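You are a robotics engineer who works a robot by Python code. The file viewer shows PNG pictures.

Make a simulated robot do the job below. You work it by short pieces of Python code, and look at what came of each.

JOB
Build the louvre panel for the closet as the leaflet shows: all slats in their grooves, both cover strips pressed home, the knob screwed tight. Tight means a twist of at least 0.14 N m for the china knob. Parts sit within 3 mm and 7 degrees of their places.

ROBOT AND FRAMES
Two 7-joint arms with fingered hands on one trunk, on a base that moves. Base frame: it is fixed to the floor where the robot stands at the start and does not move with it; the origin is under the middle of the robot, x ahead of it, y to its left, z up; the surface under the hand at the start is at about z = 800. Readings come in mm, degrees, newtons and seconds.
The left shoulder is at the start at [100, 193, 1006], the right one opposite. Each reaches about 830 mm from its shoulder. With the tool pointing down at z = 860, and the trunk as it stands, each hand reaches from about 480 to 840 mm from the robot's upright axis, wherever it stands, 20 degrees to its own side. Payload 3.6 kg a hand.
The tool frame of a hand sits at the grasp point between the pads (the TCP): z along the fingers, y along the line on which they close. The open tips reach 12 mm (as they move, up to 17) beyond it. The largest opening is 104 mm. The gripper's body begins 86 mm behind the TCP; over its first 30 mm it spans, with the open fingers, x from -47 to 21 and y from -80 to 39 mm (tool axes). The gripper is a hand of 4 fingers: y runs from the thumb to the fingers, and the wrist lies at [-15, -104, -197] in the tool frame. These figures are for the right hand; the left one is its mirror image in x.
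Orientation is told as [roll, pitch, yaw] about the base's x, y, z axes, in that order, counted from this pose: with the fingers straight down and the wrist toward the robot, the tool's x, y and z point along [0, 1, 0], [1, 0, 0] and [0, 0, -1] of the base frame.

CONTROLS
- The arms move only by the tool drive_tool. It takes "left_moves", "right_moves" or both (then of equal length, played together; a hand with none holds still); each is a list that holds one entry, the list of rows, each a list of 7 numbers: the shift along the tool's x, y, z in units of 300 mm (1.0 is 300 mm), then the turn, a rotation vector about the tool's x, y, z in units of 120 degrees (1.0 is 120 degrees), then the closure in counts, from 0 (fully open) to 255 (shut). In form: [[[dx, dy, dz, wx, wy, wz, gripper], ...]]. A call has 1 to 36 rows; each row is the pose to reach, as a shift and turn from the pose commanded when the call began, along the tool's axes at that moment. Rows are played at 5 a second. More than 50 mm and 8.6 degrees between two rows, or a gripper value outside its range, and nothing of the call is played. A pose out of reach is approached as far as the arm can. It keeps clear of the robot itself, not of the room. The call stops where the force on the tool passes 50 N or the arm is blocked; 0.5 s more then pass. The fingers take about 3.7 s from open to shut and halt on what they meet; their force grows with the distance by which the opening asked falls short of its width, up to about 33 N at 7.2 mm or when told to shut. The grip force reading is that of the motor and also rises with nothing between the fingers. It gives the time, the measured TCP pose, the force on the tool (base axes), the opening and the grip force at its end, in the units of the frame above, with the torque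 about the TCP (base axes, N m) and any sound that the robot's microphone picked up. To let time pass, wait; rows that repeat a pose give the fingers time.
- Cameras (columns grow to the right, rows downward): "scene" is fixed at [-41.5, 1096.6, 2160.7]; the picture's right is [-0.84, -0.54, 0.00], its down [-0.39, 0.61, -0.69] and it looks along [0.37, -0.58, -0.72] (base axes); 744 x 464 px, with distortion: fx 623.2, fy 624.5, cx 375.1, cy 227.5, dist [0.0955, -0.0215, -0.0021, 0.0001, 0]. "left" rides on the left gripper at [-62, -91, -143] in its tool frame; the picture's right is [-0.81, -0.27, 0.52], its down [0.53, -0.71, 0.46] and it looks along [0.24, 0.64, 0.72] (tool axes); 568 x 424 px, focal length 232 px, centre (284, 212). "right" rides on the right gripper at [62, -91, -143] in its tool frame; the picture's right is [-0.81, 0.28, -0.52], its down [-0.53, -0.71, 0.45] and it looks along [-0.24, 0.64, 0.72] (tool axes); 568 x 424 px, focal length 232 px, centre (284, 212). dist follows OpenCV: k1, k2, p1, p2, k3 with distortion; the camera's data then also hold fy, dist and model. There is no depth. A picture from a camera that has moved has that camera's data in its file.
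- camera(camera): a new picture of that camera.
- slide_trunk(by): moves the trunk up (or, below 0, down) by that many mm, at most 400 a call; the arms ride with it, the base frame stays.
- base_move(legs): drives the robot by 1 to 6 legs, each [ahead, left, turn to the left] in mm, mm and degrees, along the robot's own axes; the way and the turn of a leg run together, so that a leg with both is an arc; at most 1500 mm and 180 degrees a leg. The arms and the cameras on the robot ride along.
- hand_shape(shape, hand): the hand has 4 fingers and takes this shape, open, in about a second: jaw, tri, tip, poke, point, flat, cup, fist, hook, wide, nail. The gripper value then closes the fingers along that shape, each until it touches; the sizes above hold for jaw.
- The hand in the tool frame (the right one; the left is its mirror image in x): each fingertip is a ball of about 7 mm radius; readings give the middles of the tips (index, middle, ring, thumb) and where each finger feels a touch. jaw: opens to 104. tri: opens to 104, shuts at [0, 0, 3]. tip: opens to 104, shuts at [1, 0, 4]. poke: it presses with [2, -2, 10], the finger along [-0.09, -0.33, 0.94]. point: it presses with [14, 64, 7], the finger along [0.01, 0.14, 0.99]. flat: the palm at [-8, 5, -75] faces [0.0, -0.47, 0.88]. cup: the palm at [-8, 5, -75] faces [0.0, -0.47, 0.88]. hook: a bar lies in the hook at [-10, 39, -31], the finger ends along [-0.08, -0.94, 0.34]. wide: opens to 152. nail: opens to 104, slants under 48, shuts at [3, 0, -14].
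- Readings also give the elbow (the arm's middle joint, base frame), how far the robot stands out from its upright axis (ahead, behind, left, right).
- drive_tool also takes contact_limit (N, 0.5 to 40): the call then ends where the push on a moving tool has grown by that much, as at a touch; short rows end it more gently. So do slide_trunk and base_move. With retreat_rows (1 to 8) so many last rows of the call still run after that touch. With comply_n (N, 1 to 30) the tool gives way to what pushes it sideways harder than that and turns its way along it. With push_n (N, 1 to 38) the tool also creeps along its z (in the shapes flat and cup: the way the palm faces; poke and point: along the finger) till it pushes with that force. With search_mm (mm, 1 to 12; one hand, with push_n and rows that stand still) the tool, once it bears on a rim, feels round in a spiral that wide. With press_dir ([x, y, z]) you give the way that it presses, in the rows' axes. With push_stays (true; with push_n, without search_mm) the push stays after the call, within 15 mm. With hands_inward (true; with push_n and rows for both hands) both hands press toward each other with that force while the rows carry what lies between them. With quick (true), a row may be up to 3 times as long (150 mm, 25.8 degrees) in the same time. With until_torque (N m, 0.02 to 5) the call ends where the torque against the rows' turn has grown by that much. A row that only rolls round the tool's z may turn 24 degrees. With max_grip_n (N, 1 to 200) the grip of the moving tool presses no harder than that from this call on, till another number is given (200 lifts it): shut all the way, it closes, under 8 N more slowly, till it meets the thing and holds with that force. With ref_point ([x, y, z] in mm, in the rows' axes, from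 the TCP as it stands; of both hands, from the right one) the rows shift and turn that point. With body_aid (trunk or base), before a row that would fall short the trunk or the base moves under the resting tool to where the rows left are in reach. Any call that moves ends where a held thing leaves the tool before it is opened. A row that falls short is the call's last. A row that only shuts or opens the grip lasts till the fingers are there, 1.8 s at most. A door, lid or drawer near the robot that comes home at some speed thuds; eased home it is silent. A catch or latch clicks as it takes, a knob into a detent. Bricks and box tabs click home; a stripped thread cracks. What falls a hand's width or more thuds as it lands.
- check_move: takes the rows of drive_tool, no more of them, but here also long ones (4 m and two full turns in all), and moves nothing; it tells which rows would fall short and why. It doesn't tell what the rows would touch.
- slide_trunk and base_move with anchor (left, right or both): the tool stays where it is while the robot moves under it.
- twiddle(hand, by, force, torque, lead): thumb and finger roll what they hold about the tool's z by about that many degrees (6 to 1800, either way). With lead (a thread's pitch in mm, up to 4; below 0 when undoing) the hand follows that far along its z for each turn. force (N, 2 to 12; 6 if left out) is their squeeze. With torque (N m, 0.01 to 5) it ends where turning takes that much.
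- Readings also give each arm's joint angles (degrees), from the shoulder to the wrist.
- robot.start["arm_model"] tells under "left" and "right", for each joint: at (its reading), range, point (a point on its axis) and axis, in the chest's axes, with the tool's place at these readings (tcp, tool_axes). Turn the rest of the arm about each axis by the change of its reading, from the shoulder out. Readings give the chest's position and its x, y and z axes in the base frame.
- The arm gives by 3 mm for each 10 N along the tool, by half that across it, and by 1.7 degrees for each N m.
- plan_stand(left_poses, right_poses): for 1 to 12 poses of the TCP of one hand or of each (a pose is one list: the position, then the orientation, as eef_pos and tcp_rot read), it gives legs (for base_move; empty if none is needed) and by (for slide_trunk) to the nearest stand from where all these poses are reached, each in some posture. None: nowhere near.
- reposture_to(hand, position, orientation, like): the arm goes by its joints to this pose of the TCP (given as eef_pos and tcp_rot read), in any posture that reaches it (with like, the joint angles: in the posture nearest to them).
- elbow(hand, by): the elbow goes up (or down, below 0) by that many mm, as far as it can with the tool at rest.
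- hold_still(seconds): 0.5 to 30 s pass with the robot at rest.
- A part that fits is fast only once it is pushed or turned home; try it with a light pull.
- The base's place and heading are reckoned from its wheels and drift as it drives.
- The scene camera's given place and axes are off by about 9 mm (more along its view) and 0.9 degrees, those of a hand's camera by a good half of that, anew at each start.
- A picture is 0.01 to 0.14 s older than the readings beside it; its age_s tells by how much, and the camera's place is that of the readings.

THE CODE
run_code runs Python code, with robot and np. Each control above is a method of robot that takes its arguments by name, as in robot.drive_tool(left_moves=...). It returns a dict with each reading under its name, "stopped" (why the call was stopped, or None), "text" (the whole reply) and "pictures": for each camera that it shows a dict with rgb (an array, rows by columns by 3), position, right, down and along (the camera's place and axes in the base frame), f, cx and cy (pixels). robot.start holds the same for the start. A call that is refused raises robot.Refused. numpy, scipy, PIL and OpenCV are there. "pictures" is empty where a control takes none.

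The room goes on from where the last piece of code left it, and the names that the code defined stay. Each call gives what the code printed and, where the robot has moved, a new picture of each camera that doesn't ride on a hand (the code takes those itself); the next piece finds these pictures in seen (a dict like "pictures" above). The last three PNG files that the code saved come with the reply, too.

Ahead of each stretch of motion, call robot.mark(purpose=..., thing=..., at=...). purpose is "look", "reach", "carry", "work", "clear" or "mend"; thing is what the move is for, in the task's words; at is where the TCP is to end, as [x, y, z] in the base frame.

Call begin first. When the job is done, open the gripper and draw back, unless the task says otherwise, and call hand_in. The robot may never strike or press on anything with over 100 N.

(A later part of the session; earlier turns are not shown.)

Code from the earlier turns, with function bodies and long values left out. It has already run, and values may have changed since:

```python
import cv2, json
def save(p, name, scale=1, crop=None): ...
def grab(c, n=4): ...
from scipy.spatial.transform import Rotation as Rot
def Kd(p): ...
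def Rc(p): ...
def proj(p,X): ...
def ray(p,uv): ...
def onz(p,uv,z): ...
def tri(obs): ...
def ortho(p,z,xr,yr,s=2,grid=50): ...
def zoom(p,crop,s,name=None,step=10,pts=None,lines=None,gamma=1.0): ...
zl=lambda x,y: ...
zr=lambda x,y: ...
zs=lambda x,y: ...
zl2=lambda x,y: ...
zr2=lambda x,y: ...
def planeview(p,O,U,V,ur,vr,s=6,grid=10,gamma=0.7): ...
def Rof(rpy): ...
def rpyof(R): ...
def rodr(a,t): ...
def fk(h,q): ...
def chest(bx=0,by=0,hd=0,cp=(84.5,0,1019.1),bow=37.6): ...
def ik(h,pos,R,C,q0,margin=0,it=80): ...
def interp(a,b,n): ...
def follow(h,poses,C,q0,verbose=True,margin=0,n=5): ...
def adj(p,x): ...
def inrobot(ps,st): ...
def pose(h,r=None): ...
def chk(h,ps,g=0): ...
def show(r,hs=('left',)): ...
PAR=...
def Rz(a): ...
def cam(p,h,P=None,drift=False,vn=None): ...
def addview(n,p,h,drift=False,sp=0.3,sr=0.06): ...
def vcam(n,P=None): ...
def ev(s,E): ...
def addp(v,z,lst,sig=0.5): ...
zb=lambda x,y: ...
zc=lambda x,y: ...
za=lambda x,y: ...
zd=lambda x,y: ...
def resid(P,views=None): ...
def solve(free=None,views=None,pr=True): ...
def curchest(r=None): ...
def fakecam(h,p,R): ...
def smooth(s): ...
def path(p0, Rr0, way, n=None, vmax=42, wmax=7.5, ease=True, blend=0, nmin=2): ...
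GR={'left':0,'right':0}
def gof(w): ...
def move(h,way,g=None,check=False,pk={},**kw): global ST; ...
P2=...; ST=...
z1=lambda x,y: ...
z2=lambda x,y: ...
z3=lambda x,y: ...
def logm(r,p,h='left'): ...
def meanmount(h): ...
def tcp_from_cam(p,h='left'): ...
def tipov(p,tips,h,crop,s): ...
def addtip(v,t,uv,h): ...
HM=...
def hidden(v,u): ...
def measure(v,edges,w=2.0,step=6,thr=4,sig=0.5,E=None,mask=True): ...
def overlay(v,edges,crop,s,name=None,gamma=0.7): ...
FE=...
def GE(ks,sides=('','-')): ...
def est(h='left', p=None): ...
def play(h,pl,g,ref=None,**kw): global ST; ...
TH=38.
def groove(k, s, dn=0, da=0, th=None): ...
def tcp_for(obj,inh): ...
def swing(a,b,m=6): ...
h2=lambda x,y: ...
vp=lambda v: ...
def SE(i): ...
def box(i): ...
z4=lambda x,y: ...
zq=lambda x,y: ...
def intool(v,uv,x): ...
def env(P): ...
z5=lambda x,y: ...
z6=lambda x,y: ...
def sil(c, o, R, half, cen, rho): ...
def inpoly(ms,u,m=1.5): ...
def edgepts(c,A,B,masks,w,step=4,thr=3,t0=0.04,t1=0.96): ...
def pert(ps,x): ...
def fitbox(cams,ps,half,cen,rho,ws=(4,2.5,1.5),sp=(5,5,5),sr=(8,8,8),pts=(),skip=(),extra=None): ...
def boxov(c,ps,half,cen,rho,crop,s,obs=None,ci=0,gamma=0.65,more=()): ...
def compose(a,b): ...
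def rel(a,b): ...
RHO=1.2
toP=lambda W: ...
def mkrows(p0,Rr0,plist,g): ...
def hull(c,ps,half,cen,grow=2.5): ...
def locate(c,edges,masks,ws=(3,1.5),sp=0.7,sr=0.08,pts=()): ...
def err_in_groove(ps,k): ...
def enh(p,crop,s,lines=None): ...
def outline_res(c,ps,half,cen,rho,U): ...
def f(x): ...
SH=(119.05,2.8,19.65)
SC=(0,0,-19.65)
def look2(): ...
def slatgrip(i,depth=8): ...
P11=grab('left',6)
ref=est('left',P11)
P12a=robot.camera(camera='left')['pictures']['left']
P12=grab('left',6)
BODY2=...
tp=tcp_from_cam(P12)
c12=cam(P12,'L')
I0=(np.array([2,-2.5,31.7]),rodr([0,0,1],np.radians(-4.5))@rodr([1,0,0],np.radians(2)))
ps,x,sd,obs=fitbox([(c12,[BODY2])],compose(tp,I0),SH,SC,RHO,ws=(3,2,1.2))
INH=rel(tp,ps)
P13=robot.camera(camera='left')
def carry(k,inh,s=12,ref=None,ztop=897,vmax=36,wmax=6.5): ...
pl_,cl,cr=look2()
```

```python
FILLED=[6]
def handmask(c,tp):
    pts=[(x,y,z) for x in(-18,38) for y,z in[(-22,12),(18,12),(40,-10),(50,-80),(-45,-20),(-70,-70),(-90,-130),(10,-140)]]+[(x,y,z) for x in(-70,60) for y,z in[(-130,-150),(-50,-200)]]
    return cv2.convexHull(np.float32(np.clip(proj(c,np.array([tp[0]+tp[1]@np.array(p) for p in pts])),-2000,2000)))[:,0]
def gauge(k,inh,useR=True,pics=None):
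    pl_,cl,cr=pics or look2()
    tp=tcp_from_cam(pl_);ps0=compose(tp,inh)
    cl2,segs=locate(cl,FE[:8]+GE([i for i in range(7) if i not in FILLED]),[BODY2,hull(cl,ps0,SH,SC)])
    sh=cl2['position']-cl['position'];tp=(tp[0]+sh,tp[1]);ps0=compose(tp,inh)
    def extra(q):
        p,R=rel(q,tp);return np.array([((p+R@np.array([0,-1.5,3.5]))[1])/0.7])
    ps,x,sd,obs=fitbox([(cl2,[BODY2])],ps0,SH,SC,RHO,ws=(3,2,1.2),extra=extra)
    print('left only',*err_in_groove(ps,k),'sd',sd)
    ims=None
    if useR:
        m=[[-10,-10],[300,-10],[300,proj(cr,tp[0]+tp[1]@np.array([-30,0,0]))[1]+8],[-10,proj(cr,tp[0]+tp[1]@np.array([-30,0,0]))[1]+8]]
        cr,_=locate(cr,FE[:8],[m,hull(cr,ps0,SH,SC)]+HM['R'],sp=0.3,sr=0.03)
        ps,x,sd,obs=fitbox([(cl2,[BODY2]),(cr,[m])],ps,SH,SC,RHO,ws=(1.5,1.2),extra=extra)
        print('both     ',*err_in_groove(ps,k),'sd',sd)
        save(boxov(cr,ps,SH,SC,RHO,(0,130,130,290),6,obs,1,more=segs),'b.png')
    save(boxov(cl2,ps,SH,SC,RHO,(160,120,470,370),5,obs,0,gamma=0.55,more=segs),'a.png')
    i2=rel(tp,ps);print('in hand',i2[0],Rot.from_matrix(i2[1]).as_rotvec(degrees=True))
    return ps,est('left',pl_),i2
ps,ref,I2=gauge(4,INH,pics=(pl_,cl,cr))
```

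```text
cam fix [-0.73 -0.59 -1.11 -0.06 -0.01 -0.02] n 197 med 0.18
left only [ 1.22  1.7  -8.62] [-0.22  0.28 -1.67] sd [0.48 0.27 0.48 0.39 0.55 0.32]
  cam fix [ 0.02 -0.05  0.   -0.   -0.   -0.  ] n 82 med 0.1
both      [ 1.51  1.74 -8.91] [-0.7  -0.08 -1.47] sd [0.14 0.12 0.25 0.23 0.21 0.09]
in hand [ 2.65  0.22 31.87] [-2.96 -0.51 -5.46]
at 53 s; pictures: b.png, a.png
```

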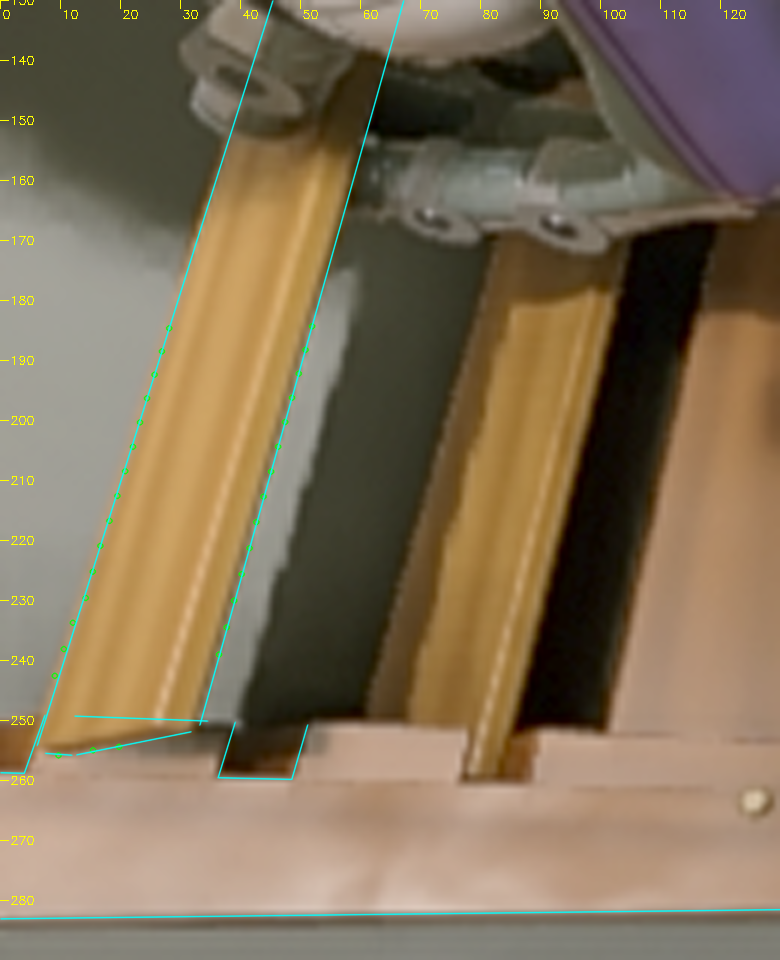

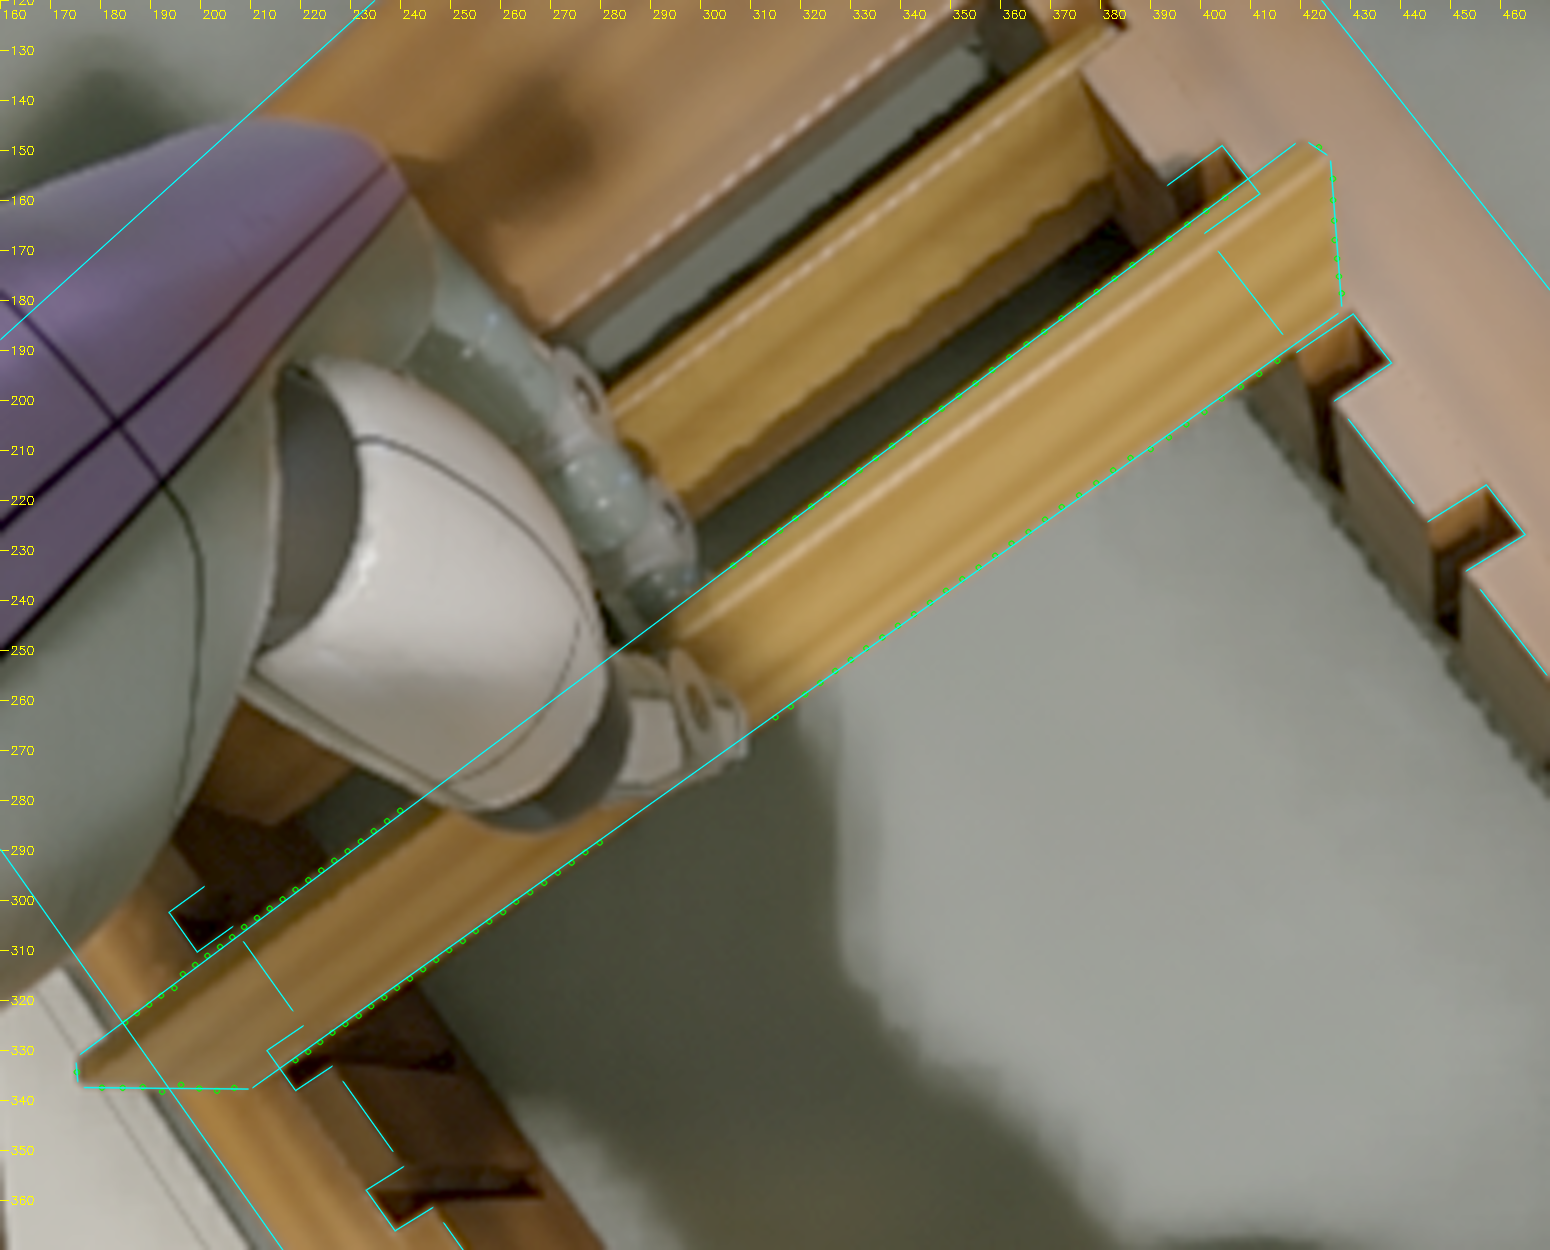

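```python
def insert(k,ps,ref,send,s0=None):
    inh=rel(ref,ps);s0=s0 or -err_in_groove(ps,k)[0][2]
    ss=[s0-2]+list(np.linspace(s0-5.5,send,int(np.ceil((s0-5.5-send)/4.8))+1))
    play('left',[tcp_for(groove(k,s),inh) for s in ss],255,ref,contact_limit=3)
def peek(k,s):
    pl_,cl,cr=look2();ps0=groove(k,s)
    cl,segs=locate(cl,FE[:8]+GE([i for i in range(7) if i not in FILLED+[k]]),[BODY2,hull(cl,ps0,SH,SC)])
    save(boxov(cl,ps0,SH,SC,RHO,(150,60,520,400),4,None,0,gamma=0.55,more=segs),'a.png');return pl_,cl,cr
insert(4,ps,ref,-34)
pl_,cl,cr=peek(4,-34)
```

```text
t 55.8 stopped None
left [484.4, -262.6, 836.5] [-4.3, 40.4, -99.1] F [0.7, -1.0, -1.4] T [0.02, 0.0, -0.01] w 0.5 gf 3.8
   q [133.0, 20.2, -89.5, 79.9, 97.5, -97.0, -4.9] elb [487.7, -28.5, 1034.0] tips [[-6.5, 7.4, 4.3], [9.9, 8.0, 3.5], [27.6, 4.3, 0.6], [-1.0, -10.0, 2.6]]
   left_touch : [[-6.3, 1.6, 4.0], [9.7, 1.0, 4.8], [26.8, -0.8, 0.3], [-0.3, -5.1, 3.3]]
   left joints allow a turn about the tool's z of : [50.0, -140.0]
  cam fix [ 0.95 -0.06 -0.23 -0.08  0.04  0.01] n 218 med 0.21
at 56 s; pictures: scene, a.png
```

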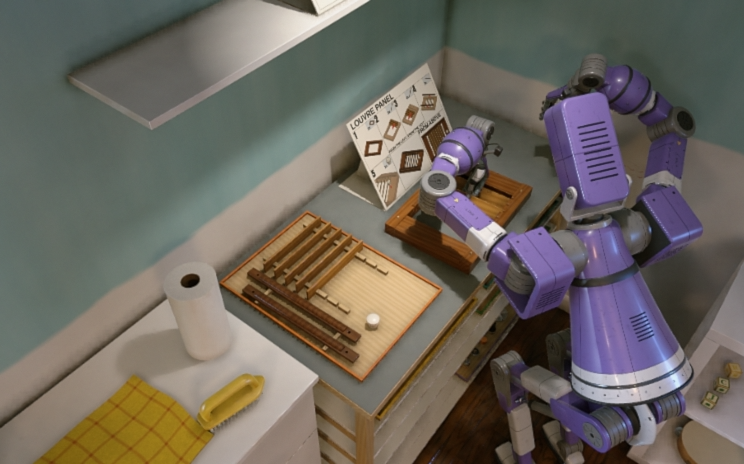

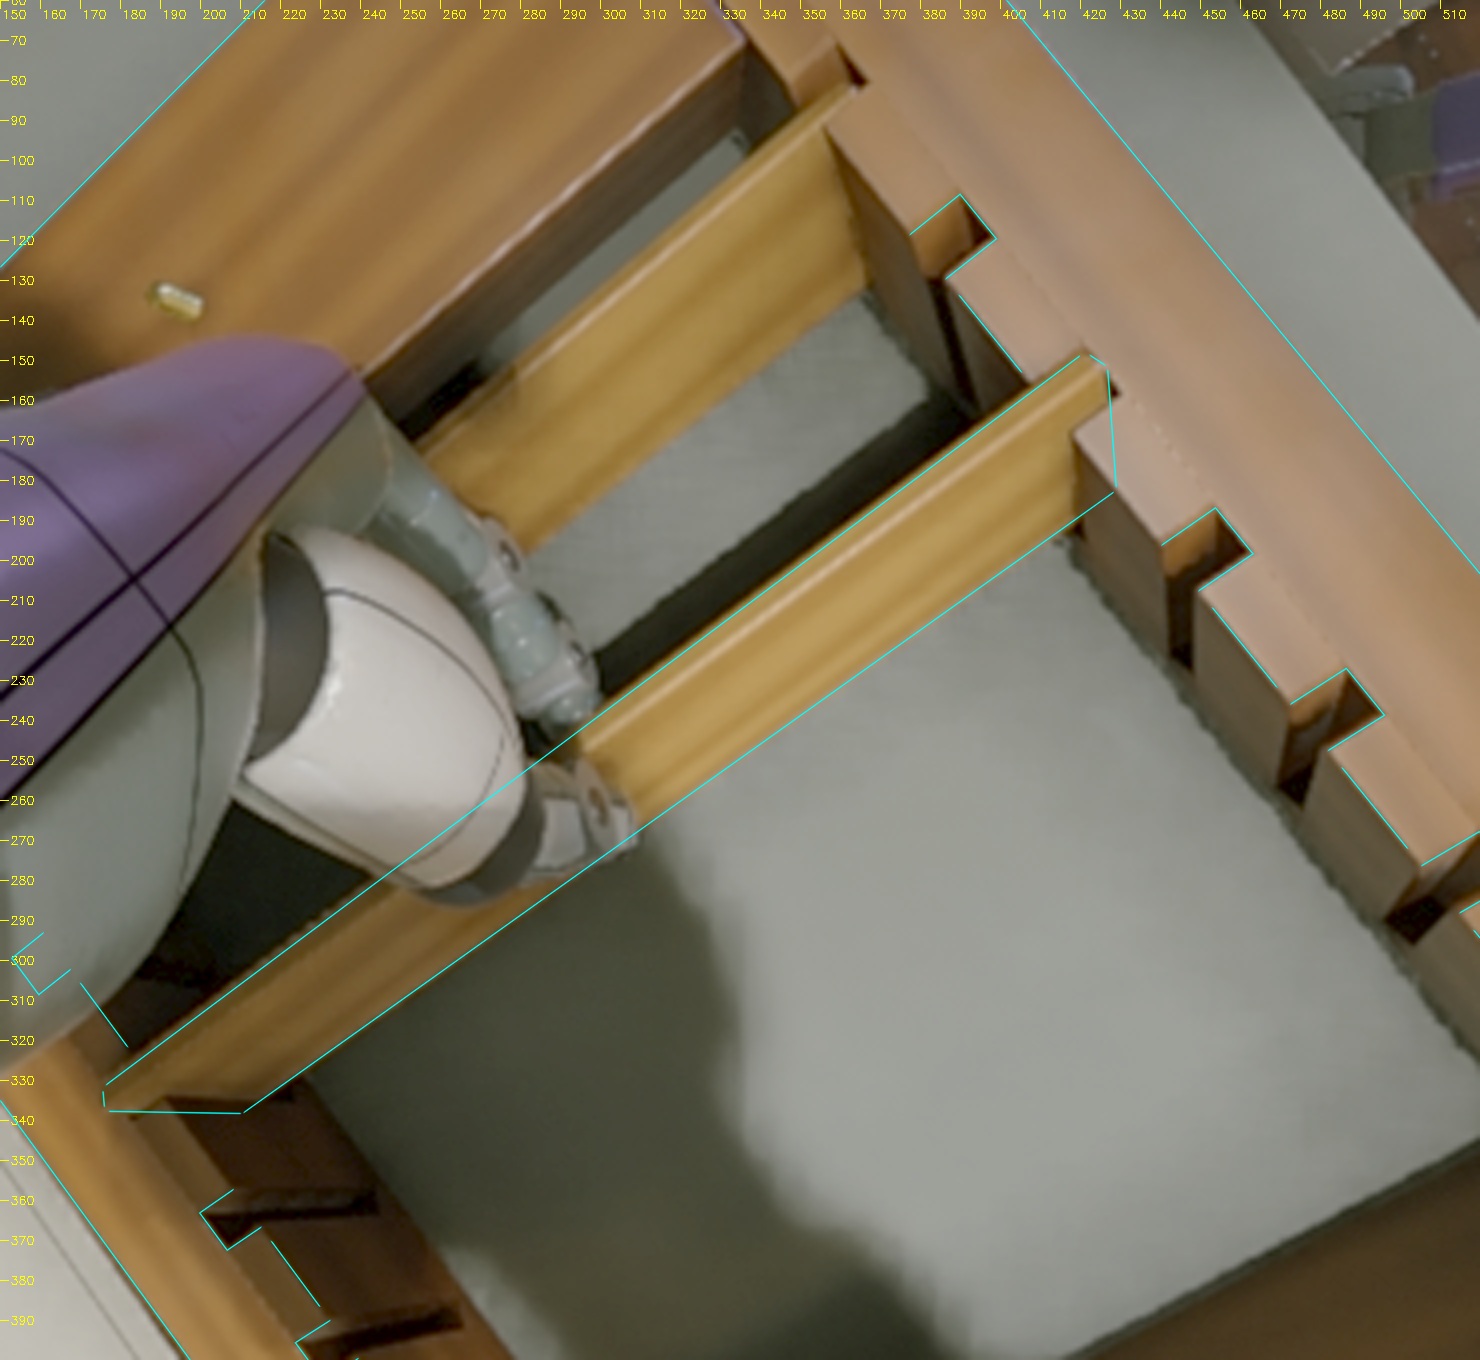

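```python
def back_to_rack(i,depth,name,ref=None,opened=False):
    ref=ref or est('left');pg,Rg=slatgrip(i,depth);pre=(np.array([pg[0],pg[1],864.]),Rg)
    out=(ref[0]+ref[1]@np.array([0,-1,-26.]),ref[1]);up=(np.array([out[0][0],out[0][1]+25,884.]),ref[1])
    pl=path(*ref,[out]+swing(up,(pre[0]+[-4,-16,16],Rg))+[pre],blend=12,vmax=44,wmax=7.8)
    if not opened: pl=[(ref[0]+ref[1]@np.array([0,0,-0.01]),ref[1])]+pl
    robot.mark(purpose='reach',thing=name,at=pg.tolist())
    play('left',pl,gof(14),ref);return pg,Rg
def release(w=12):
    global ST
    p,_=pose('left');robot.mark(purpose='clear',thing='slat',at=p.tolist())
    ST=robot.drive_tool(left_moves=[[[0,0,0,0,0,0,gof(w)]]]);GR['left']=gof(w);show(ST)
release(12)
pl_,cl,cr=peek(4,-44);FILLED.append(4)
pg,Rg=back_to_rack(2,4.5,'third slat',opened=True)
P14=grab('left',6);addview('L14',P14,'L',sp=0.5);print(est('left',P14)[0],pg)
overlay('L14',box(2)+box(3),(150,90,480,370),4,'b.png');
```

```text
t 57.1 stopped None
left [485.9, -261.7, 837.2] [-4.2, 40.4, -98.9] F [1.1, 4.8, 2.8] T [-0.14, 0.0, 0.11] w 10.1 gf 0.1
   q [133.1, 20.4, -89.5, 80.2, 97.5, -97.0, -4.8] elb [483.7, -23.8, 1036.5] tips [[-6.0, 13.4, 4.6], [10.0, 9.4, 3.1], [28.5, 10.0, 0.0], [-1.5, -14.9, 4.5]]
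   left_mean force : [0.09, 1.73, 0.67]
   left_touch : [None, [10.5, 48.9, -31.7], None, None]
   right_mean force : [0.07, 0.09, 0.08]
   left joints allow a turn about the tool's z of : [50.0, -140.0]
  cam fix [ 0.19 -0.22 -0.31 -0.11  0.1   0.  ] n 216 med 0.25
t 61.1 stopped None
left [662.4, 193.2, 864.6] [0.2, -0.1, -4.1] F [-0.5, -0.2, 0.1] T [0.02, 0.0, -0.02] w 14.8 gf 0.0
   q [135.1, 103.4, -85.8, 106.1, 72.7, -69.4, 31.5] elb [307.4, 349.4, 1002.0] tips [[-5.9, 14.2, 3.9], [10.5, 14.3, 3.8], [28.5, 14.4, 1.3], [-0.5, -16.0, 2.8]]
   left joints allow a turn about the tool's z of : [120.0, -80.0]
[662.34 193.11 864.91] [663.43 194.53 840.65]
at 61 s; pictures: scene, a.png, b.png
```

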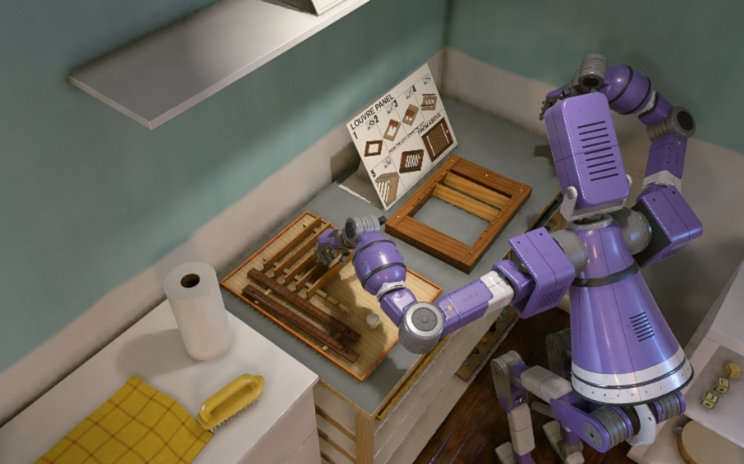

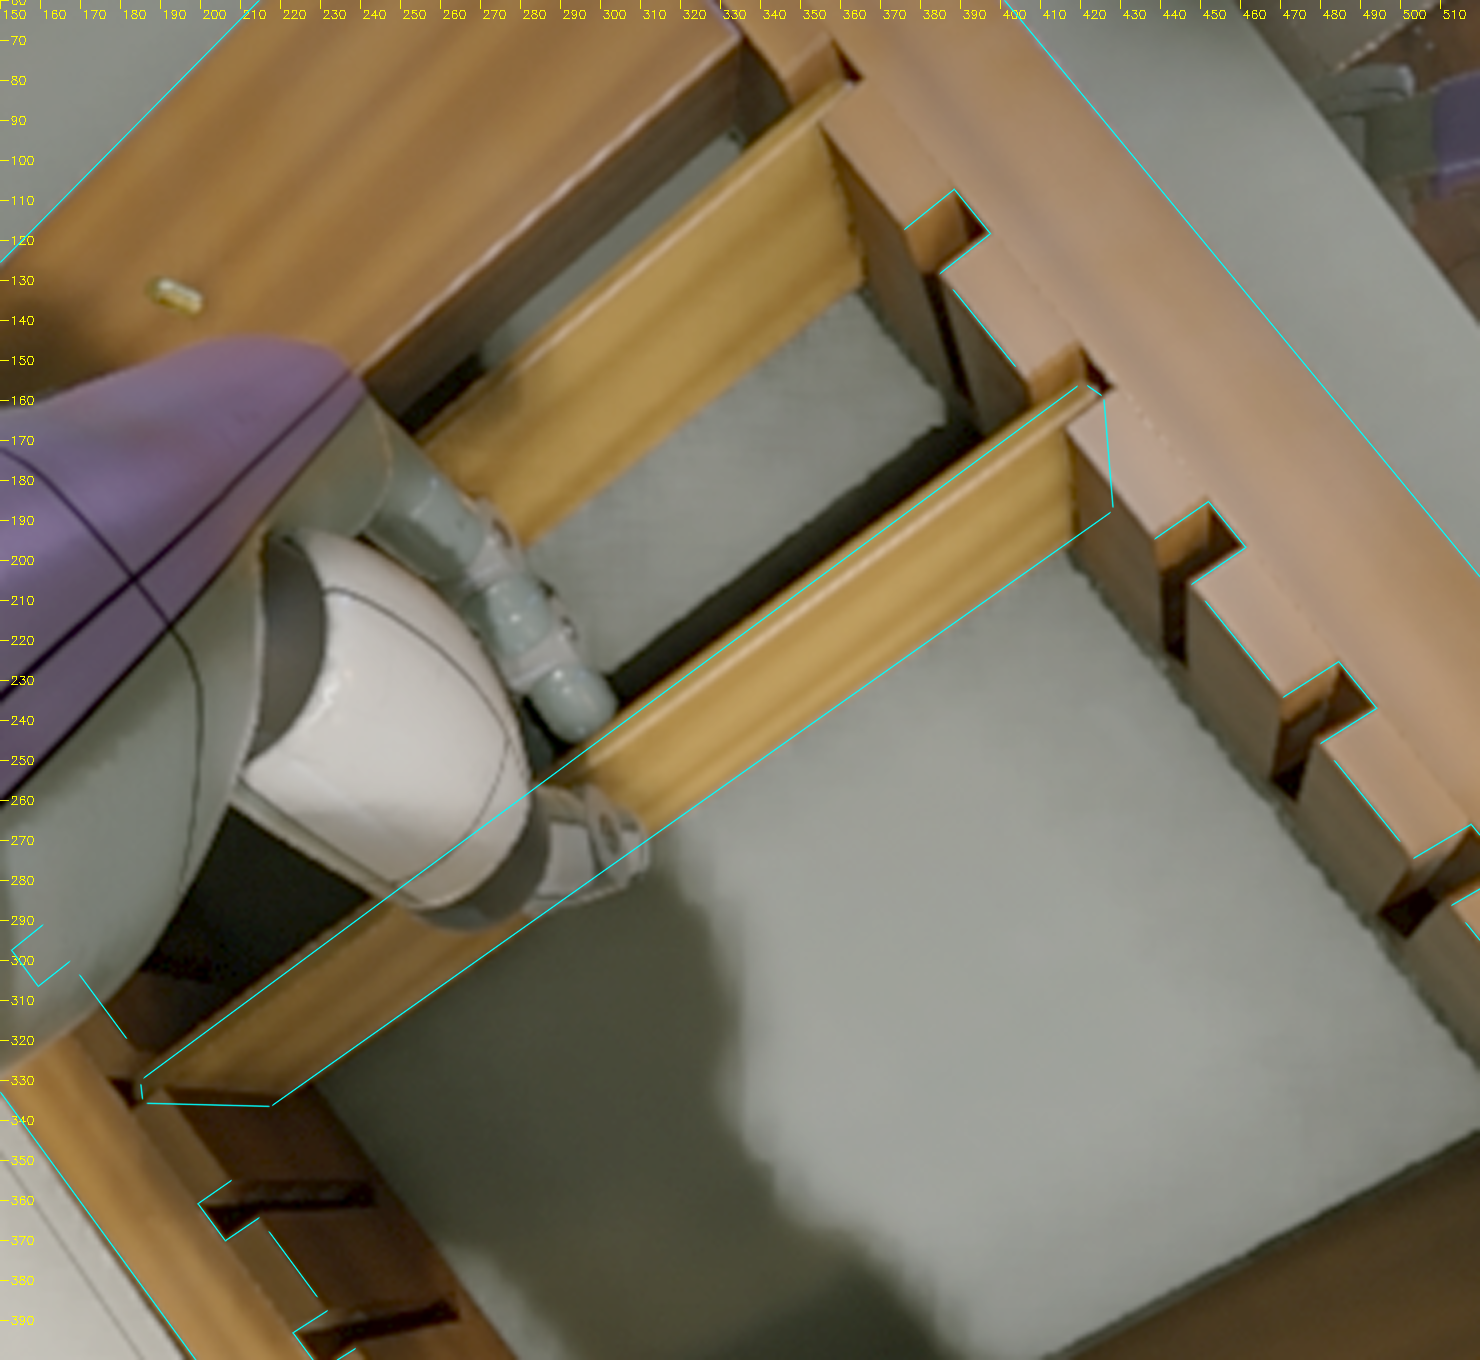

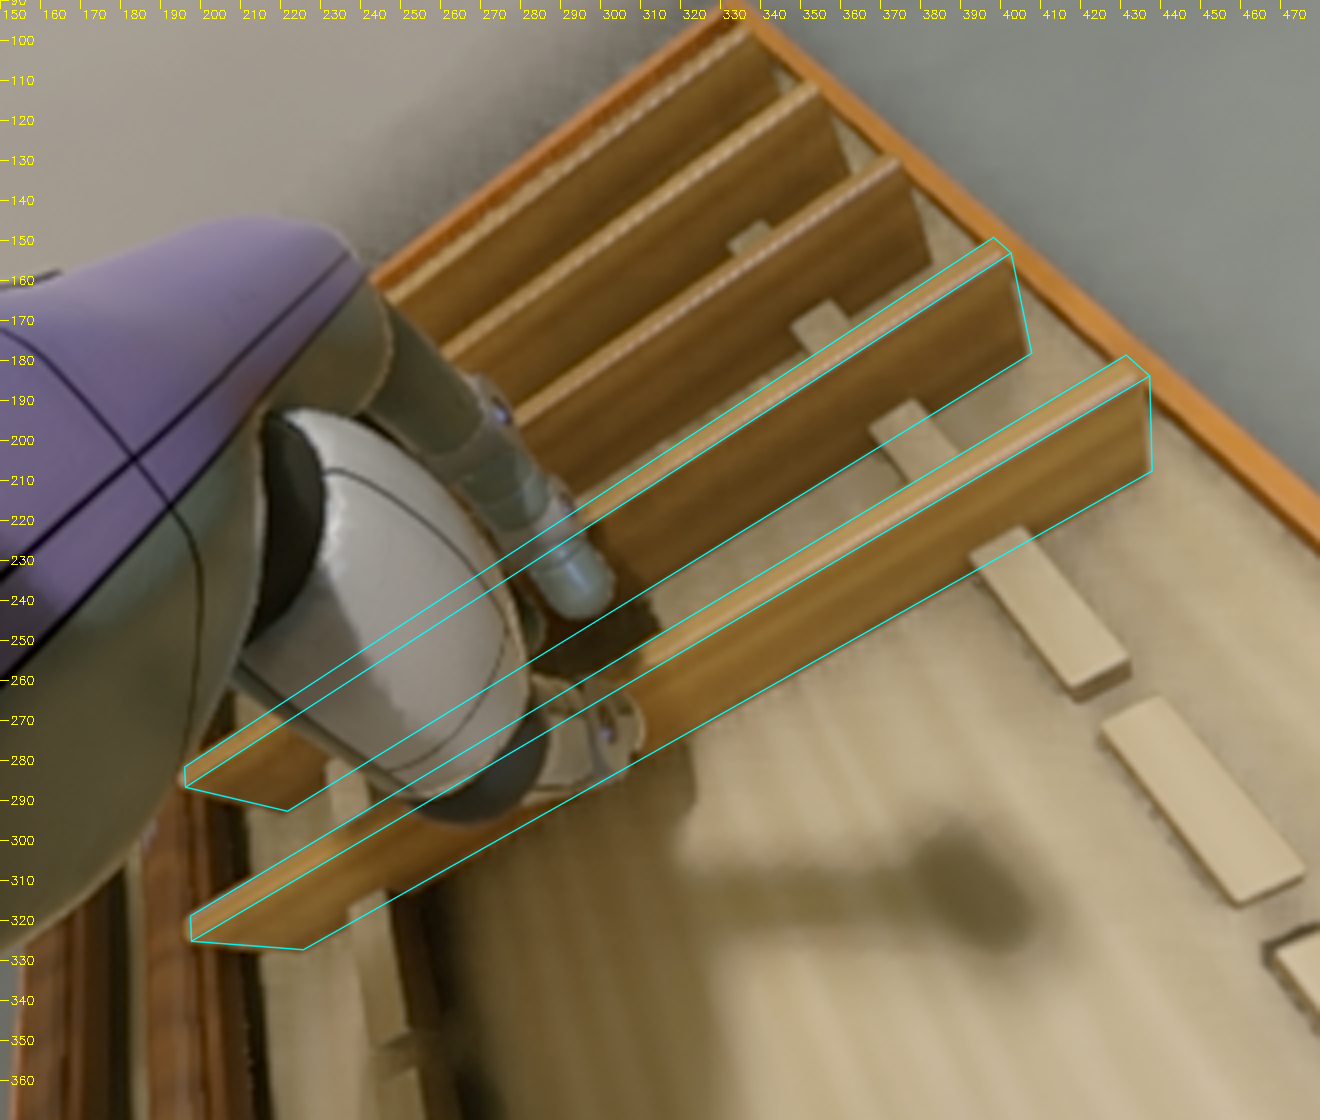

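```python
def framecheck():
    pr=grab('right',4);c=dict(vcam('R2'));c['rgb']=pr['rgb'];c2,_=locate(c,FE[:8],HM['R'],sp=5,sr=0.02);print('  right cam place',pr['position']-P2['right']['position']);return c2
cr=framecheck()
def pick(pg,Rg,ref=None):
    ref=ref or est('left');h=ref[0][2]-pg[2]
    pl=[(pg+[0,0,z*h],Rg) for z in(0.7,0.35,0.1,0,0)]
    play('left',pl,[gof(14),gof(14),gof(12),255,255],ref,max_grip_n=4)
    ok=ST['stopped'] is None and ST['left_finger_force']>2.5 and ST.get('left_touch') is not None and all(t is not None for t in ST['left_touch'])
    return ok
def inhand_guess(i):
    tp=est('left');c=env(PAR)['K'](i,0,0,-39.3);p=tp[1].T@(c-tp[0])
    return (np.array([p[0]+1.0,0.2,p[2]]),I2[1]),tp
def carry(k,inh,s=14,ref=None,ztop=None,vmax=36,wmax=6.5,th=None,name='slat'):
    ref=ref or est('left');end=tcp_for(groove(k,s,th=th),inh);end=(end[0]+[-1,-0.5,1.5],end[1]);pre=(end[0]+[0,-4,24],end[1])
    top=np.array([ref[0][0],ref[0][1],ref[0][2]+58])
    st=(ref[0]+[0,0,9],ref[1])
    pl=[(ref[0]+[0,0,3],ref[1]),st]+path(*st,swing((top,ref[1]),pre)+[end],blend=14,vmax=vmax,wmax=wmax)
    robot.mark(purpose='carry',thing=name,at=tcp_for(groove(k,-25),inh)[0].tolist())
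    play('left',pl,255,ref); print(len(pl),'goal',end[0],rpyof(end[1]))
ok=pick(pg+[0.7,0,0],Rg,est('left',P14));print(ok)
if ok:
    INH,tp=inhand_guess(2);print(INH[0]);carry(5,INH,ref=tp,th=32,name='third slat')
    ps,ref,I3=gauge(5,INH)
```

```text
cam fix [ 0.12  0.09 -0.05  0.   -0.    0.  ] n 145 med 0.1
  right cam place [ 0.1  1.1 -0.5]
t 62.6 stopped None
left [665.4, 194.2, 840.2] [0.2, -0.1, -4.2] F [0.4, -1.1, 1.1] T [-0.01, -0.03, -0.01] w 0.0 gf 3.8
   q [132.9, 103.9, -88.4, 106.2, 71.5, -64.8, 32.6] elb [306.6, 351.4, 1002.1] tips [[-6.6, 4.5, 5.0], [11.3, 7.0, 3.6], [27.7, 5.5, 1.1], [0.3, -11.7, 3.6]]
   left_touch : [[-6.4, -0.3, 4.8], None, [28.1, -1.4, 0.7], [-0.1, -6.0, 3.9]]
   left joints allow a turn about the tool's z of : [120.0, -160.0]
False
at 63 s; pictures: scene
```

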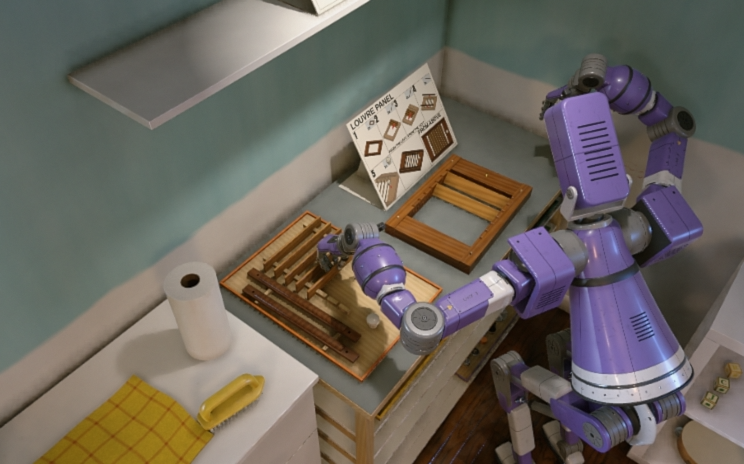

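```python
INH,tp=inhand_guess(2)
robot.mark(purpose='carry',thing='third slat',at=tcp_for(groove(5,-15),INH)[0].tolist())
play('left',[(tp[0]+[-dx,0,z],tp[1]) for dx,z in((1,5),(2,11),(2,17))],255,tp)
def inhand_fit(I0):
    p=grab('left',6);tp=tcp_from_cam(p);c=cam(p,'L')
    ps,x,sd,obs=fitbox([(c,[BODY2])],compose(tp,I0),SH,SC,RHO,ws=(5,3,2,1.2))
    I=rel(tp,ps);print('in hand',I[0],Rot.from_matrix(I[1]).as_rotvec(degrees=True))
    save(boxov(c,ps,SH,SC,RHO,(150,130,450,350),4,obs),'a.png');return I
INH=inhand_fit((INH[0]+[0,-1.5,0],rodr([0,0,1],np.radians(-3))))
```

```text
t 63.6 stopped None
left [661.6, 194.3, 858.3] [0.2, -0.1, -4.2] F [1.0, -0.5, 0.0] T [-0.01, -0.01, -0.01] w 0.0 gf 4.2
   q [133.4, 103.8, -85.7, 106.3, 72.6, -67.8, 31.7] elb [307.3, 350.4, 1004.7] tips [[-6.6, 4.5, 5.0], [11.3, 7.0, 3.6], [27.8, 3.3, 1.6], [0.3, -11.7, 3.6]]
   left_touch : [[-5.9, -0.4, 4.7], None, [27.6, -0.7, 0.5], [0.0, -7.6, 2.7]]
   left joints allow a turn about the tool's z of : [120.0, -80.0]
in hand [ 3.45 -2.39 35.59] [-1.33  1.43 -2.02]
at 64 s; pictures: scene, a.png
```

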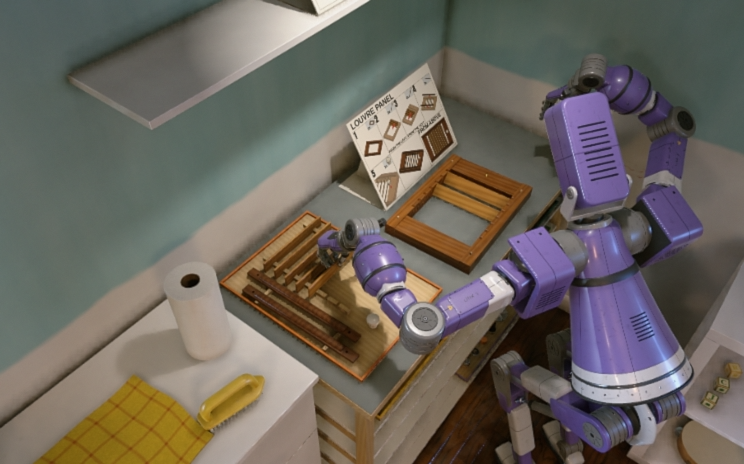

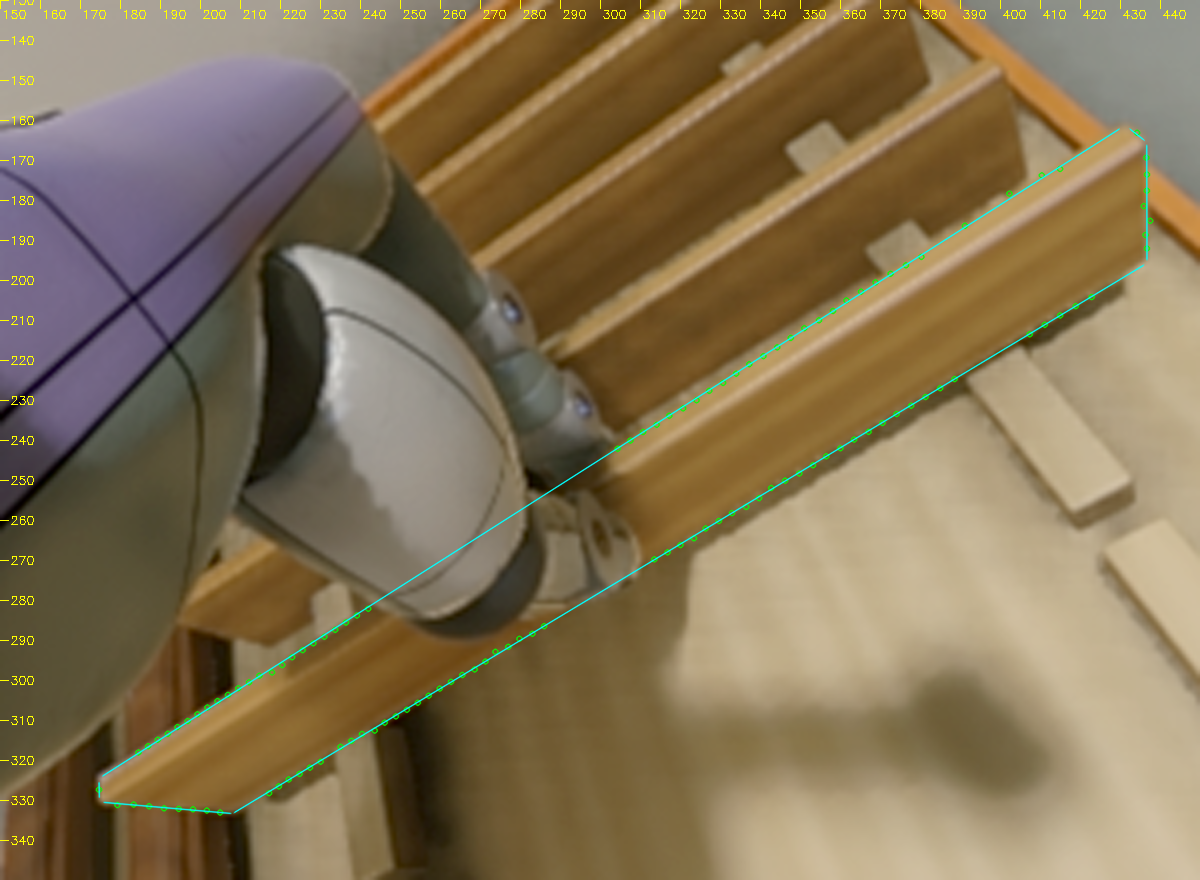

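```python
def carry2(k,inh,s=14,ref=None,ztop=897,vmax=36,wmax=6.5,th=None):
    ref=ref or est('left');end=tcp_for(groove(k,s,th=th),inh);end=(end[0]+[-1,-0.5,1.5],end[1]);pre=(end[0]+[0,-4,24],end[1])
    top=np.array([ref[0][0],ref[0][1],ztop])
    pl=path(*ref,swing((top,ref[1]),pre)+[end],blend=14,vmax=vmax,wmax=wmax)
    play('left',pl,255,ref); print(len(pl),'goal',end[0],rpyof(end[1]))
def gauge(k,inh,useR=True,pics=None):
    pl_,cl,cr=pics or look2()
    tp=tcp_from_cam(pl_);ps0=compose(tp,inh)
    cl2,segs=locate(cl,FE[:8]+GE([i for i in range(7) if i not in FILLED]),[BODY2,hull(cl,ps0,SH,SC)])
    sh=cl2['position']-cl['position'];tp=(tp[0]+sh,tp[1]);ps0=compose(tp,inh)
    tips=np.array(ST['left_fingertips']);ym=(tips[0,1]+tips[3,1])/2-0.2
    def extra(q):
        p,R=rel(q,tp);return np.array([((p+R@np.array([0,ym,3.5]))[1])/0.7])
    ps,x,sd,obs=fitbox([(cl2,[BODY2])],ps0,SH,SC,RHO,ws=(5,3,2,1.2),extra=extra)
    print('left only',*err_in_groove(ps,k),'sd',sd)
    if useR:
        yy=proj(cr,tp[0]+tp[1]@np.array([-30,0,0]))[1]+8;m=[[-10,-10],[300,-10],[300,yy],[-10,yy]]
        cr,_=locate(cr,FE[:8],[m,hull(cr,ps0,SH,SC)]+HM['R'],sp=0.3,sr=0.03)
        ps,x,sd,obs=fitbox([(cl2,[BODY2]),(cr,[m])],ps,SH,SC,RHO,ws=(1.5,1.2),extra=extra)
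        print('both     ',*err_in_groove(ps,k),'sd',sd)
        save(boxov(cr,ps,SH,SC,RHO,(0,130,130,290),5,obs,1,more=segs),'b.png')
    save(boxov(cl2,ps,SH,SC,RHO,(160,120,470,370),4,obs,0,gamma=0.55,more=segs),'a.png')
    i2=rel(tp,ps);print('in hand',i2[0],Rot.from_matrix(i2[1]).as_rotvec(degrees=True))
    return ps,est('left',pl_),i2
carry2(5,INH,th=33,ztop=900)
ps,ref,I3=gauge(5,INH)
```

```text
t 68.3 stopped None
left [485.1, -329.8, 880.6] [-3.2, 34.0, -94.3] F [-0.5, -0.9, -1.1] T [0.01, 0.01, -0.01] w 0.0 gf 3.7
   q [135.5, 10.7, -84.9, 65.5, 97.3, -96.6, -5.3] elb [466.2, -72.2, 1054.3] tips [[-6.6, 4.5, 5.0], [11.3, 7.0, 3.6], [27.4, 4.5, 1.1], [0.3, -11.7, 3.6]]
   left_touch : [[-6.5, 0.1, 5.5], None, [27.8, -0.9, 1.4], [0.6, -6.0, 3.4]]
   left joints allow a turn about the tool's z of : [40.0, -110.0]
21 goal [ 482.7  -328.53  879.46] [ -2.79  34.28 -94.28]
  cam fix [ 0.5  -0.77 -1.29 -0.06 -0.15  0.14] n 167 med 0.13
left only [  0.74  -0.3  -17.83] [-3.98 -1.88  0.32] sd [0.42 0.25 0.5  0.35 0.52 0.28]
  cam fix [ 0.05  0.04  0.    0.   -0.   -0.  ] n 81 med 0.1
both      [  0.99  -0.4  -18.05] [-4.5  -2.15  0.53] sd [0.14 0.13 0.28 0.26 0.21 0.09]
in hand [ 3.93 -3.13 34.86] [-0.66 -0.5  -1.77]
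at 68 s; pictures: scene, b.png, a.png
```

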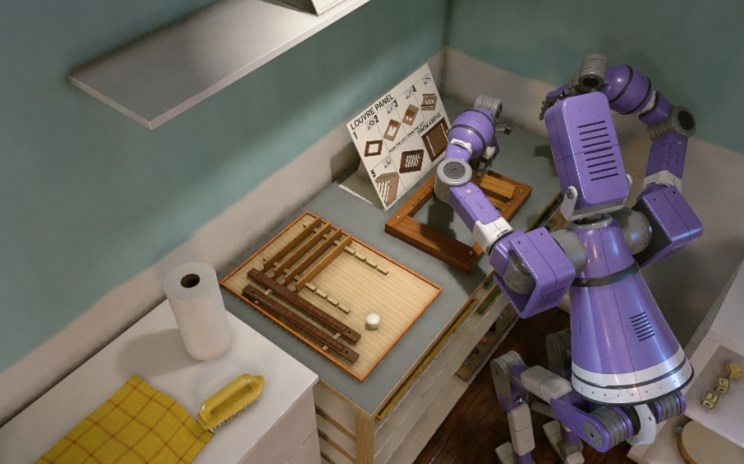

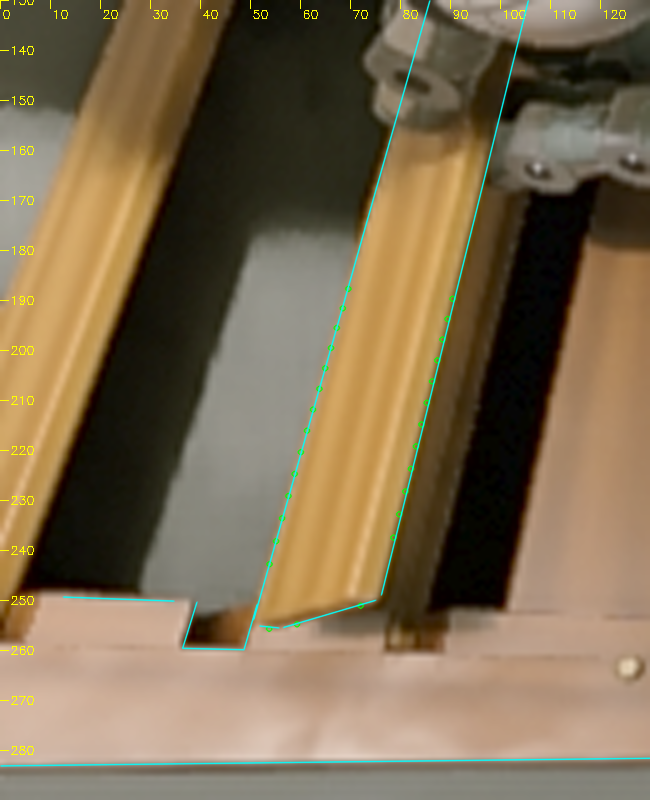

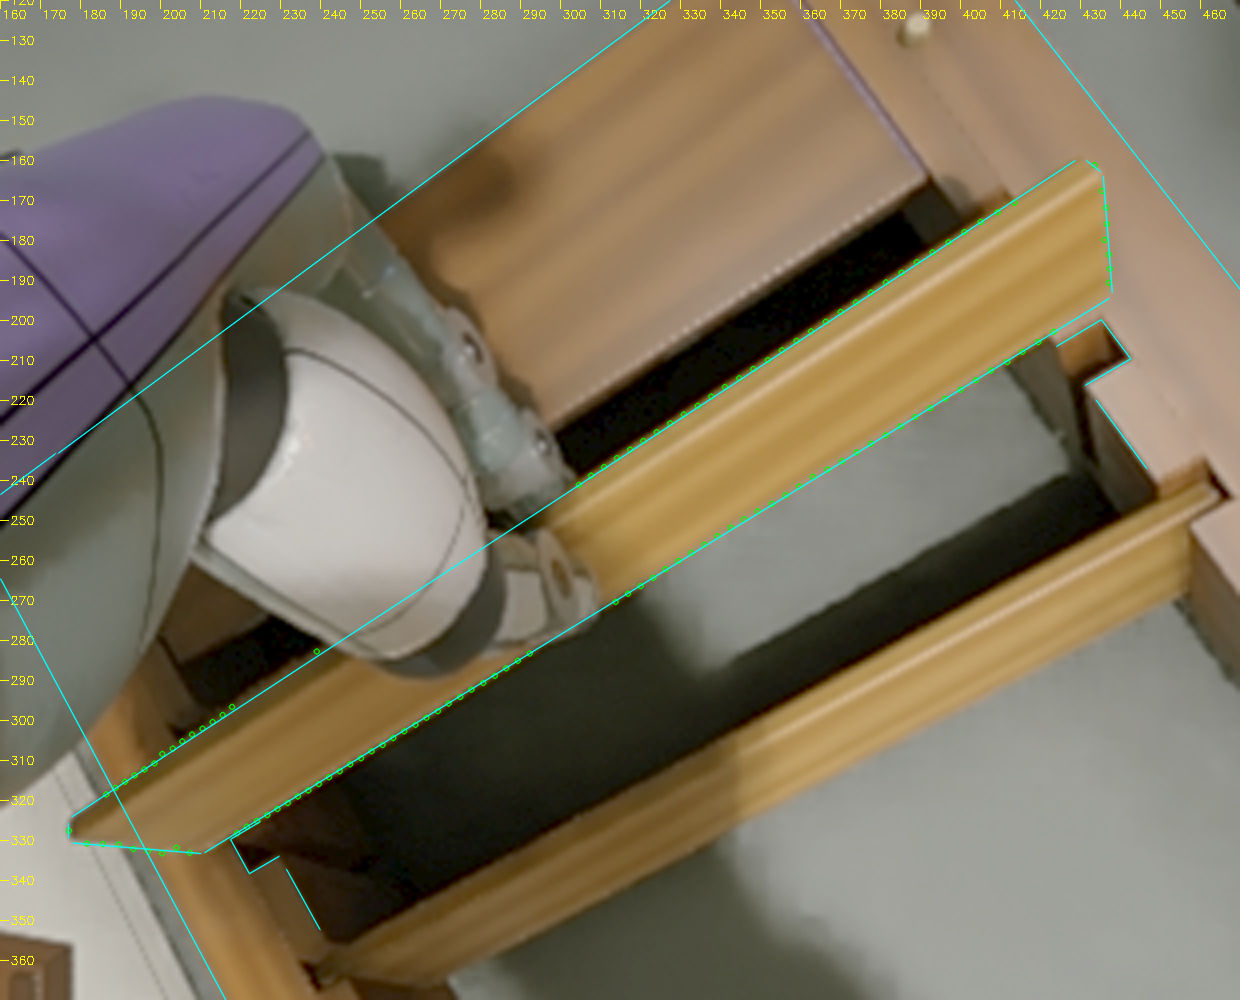

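```python
def insert(k,ps,ref,send,th=None):
    inh=rel(ref,ps);s0=-err_in_groove(ps,k)[0][2]
    ss=[s0-3]+list(np.linspace(s0-7,send,int(np.ceil((s0-7-send)/4.8))+1))
    sl=0 if th is None else np.sin(np.radians(TH-th))/2
    play('left',[tcp_for(groove(k,s,dn=max(0,-s)*sl,th=th),inh) for s in ss],255,ref,contact_limit=3)
insert(5,ps,ref,-14,th=32)
pl_,cl,cr=peek(5,-14);zoom(cr,(0,70,160,290),5,'b.png',gamma=0.6);
```

```text
t 70.6 stopped stopped in row 8 (left hand): the force on the tool changed by as much as was asked; the commanded pose now lies on the row's line, as far along as the tool got
left [481.8, -310.6, 856.9] [-0.5, 32.8, -93.4] F [-0.5, -0.3, -2.3] T [-0.01, 0.03, -0.02] w 0.0 gf 4.0
   q [134.6, 16.6, -87.1, 76.4, 95.9, -92.2, -1.6] elb [478.4, -44.9, 1043.1] tips [[-5.6, 6.0, 4.8], [11.3, 7.0, 3.6], [27.4, 4.5, 1.1], [0.3, -11.7, 3.6]]
   left_touch : [[-6.0, 0.9, 4.8], None, [28.5, 0.7, 0.8], [0.0, -5.5, 2.2]]
   left joints allow a turn about the tool's z of : [50.0, -130.0]
   stopped in row 8 (left hand) : the force on the tool changed by as much as was asked; the commanded pose now lies on the row's line, as far along as the tool got
  cam fix [ 0.54 -0.75 -1.17 -0.04 -0.04 -0.08] n 157 med 0.2
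at 71 s; pictures: scene, a.png, b.png
```

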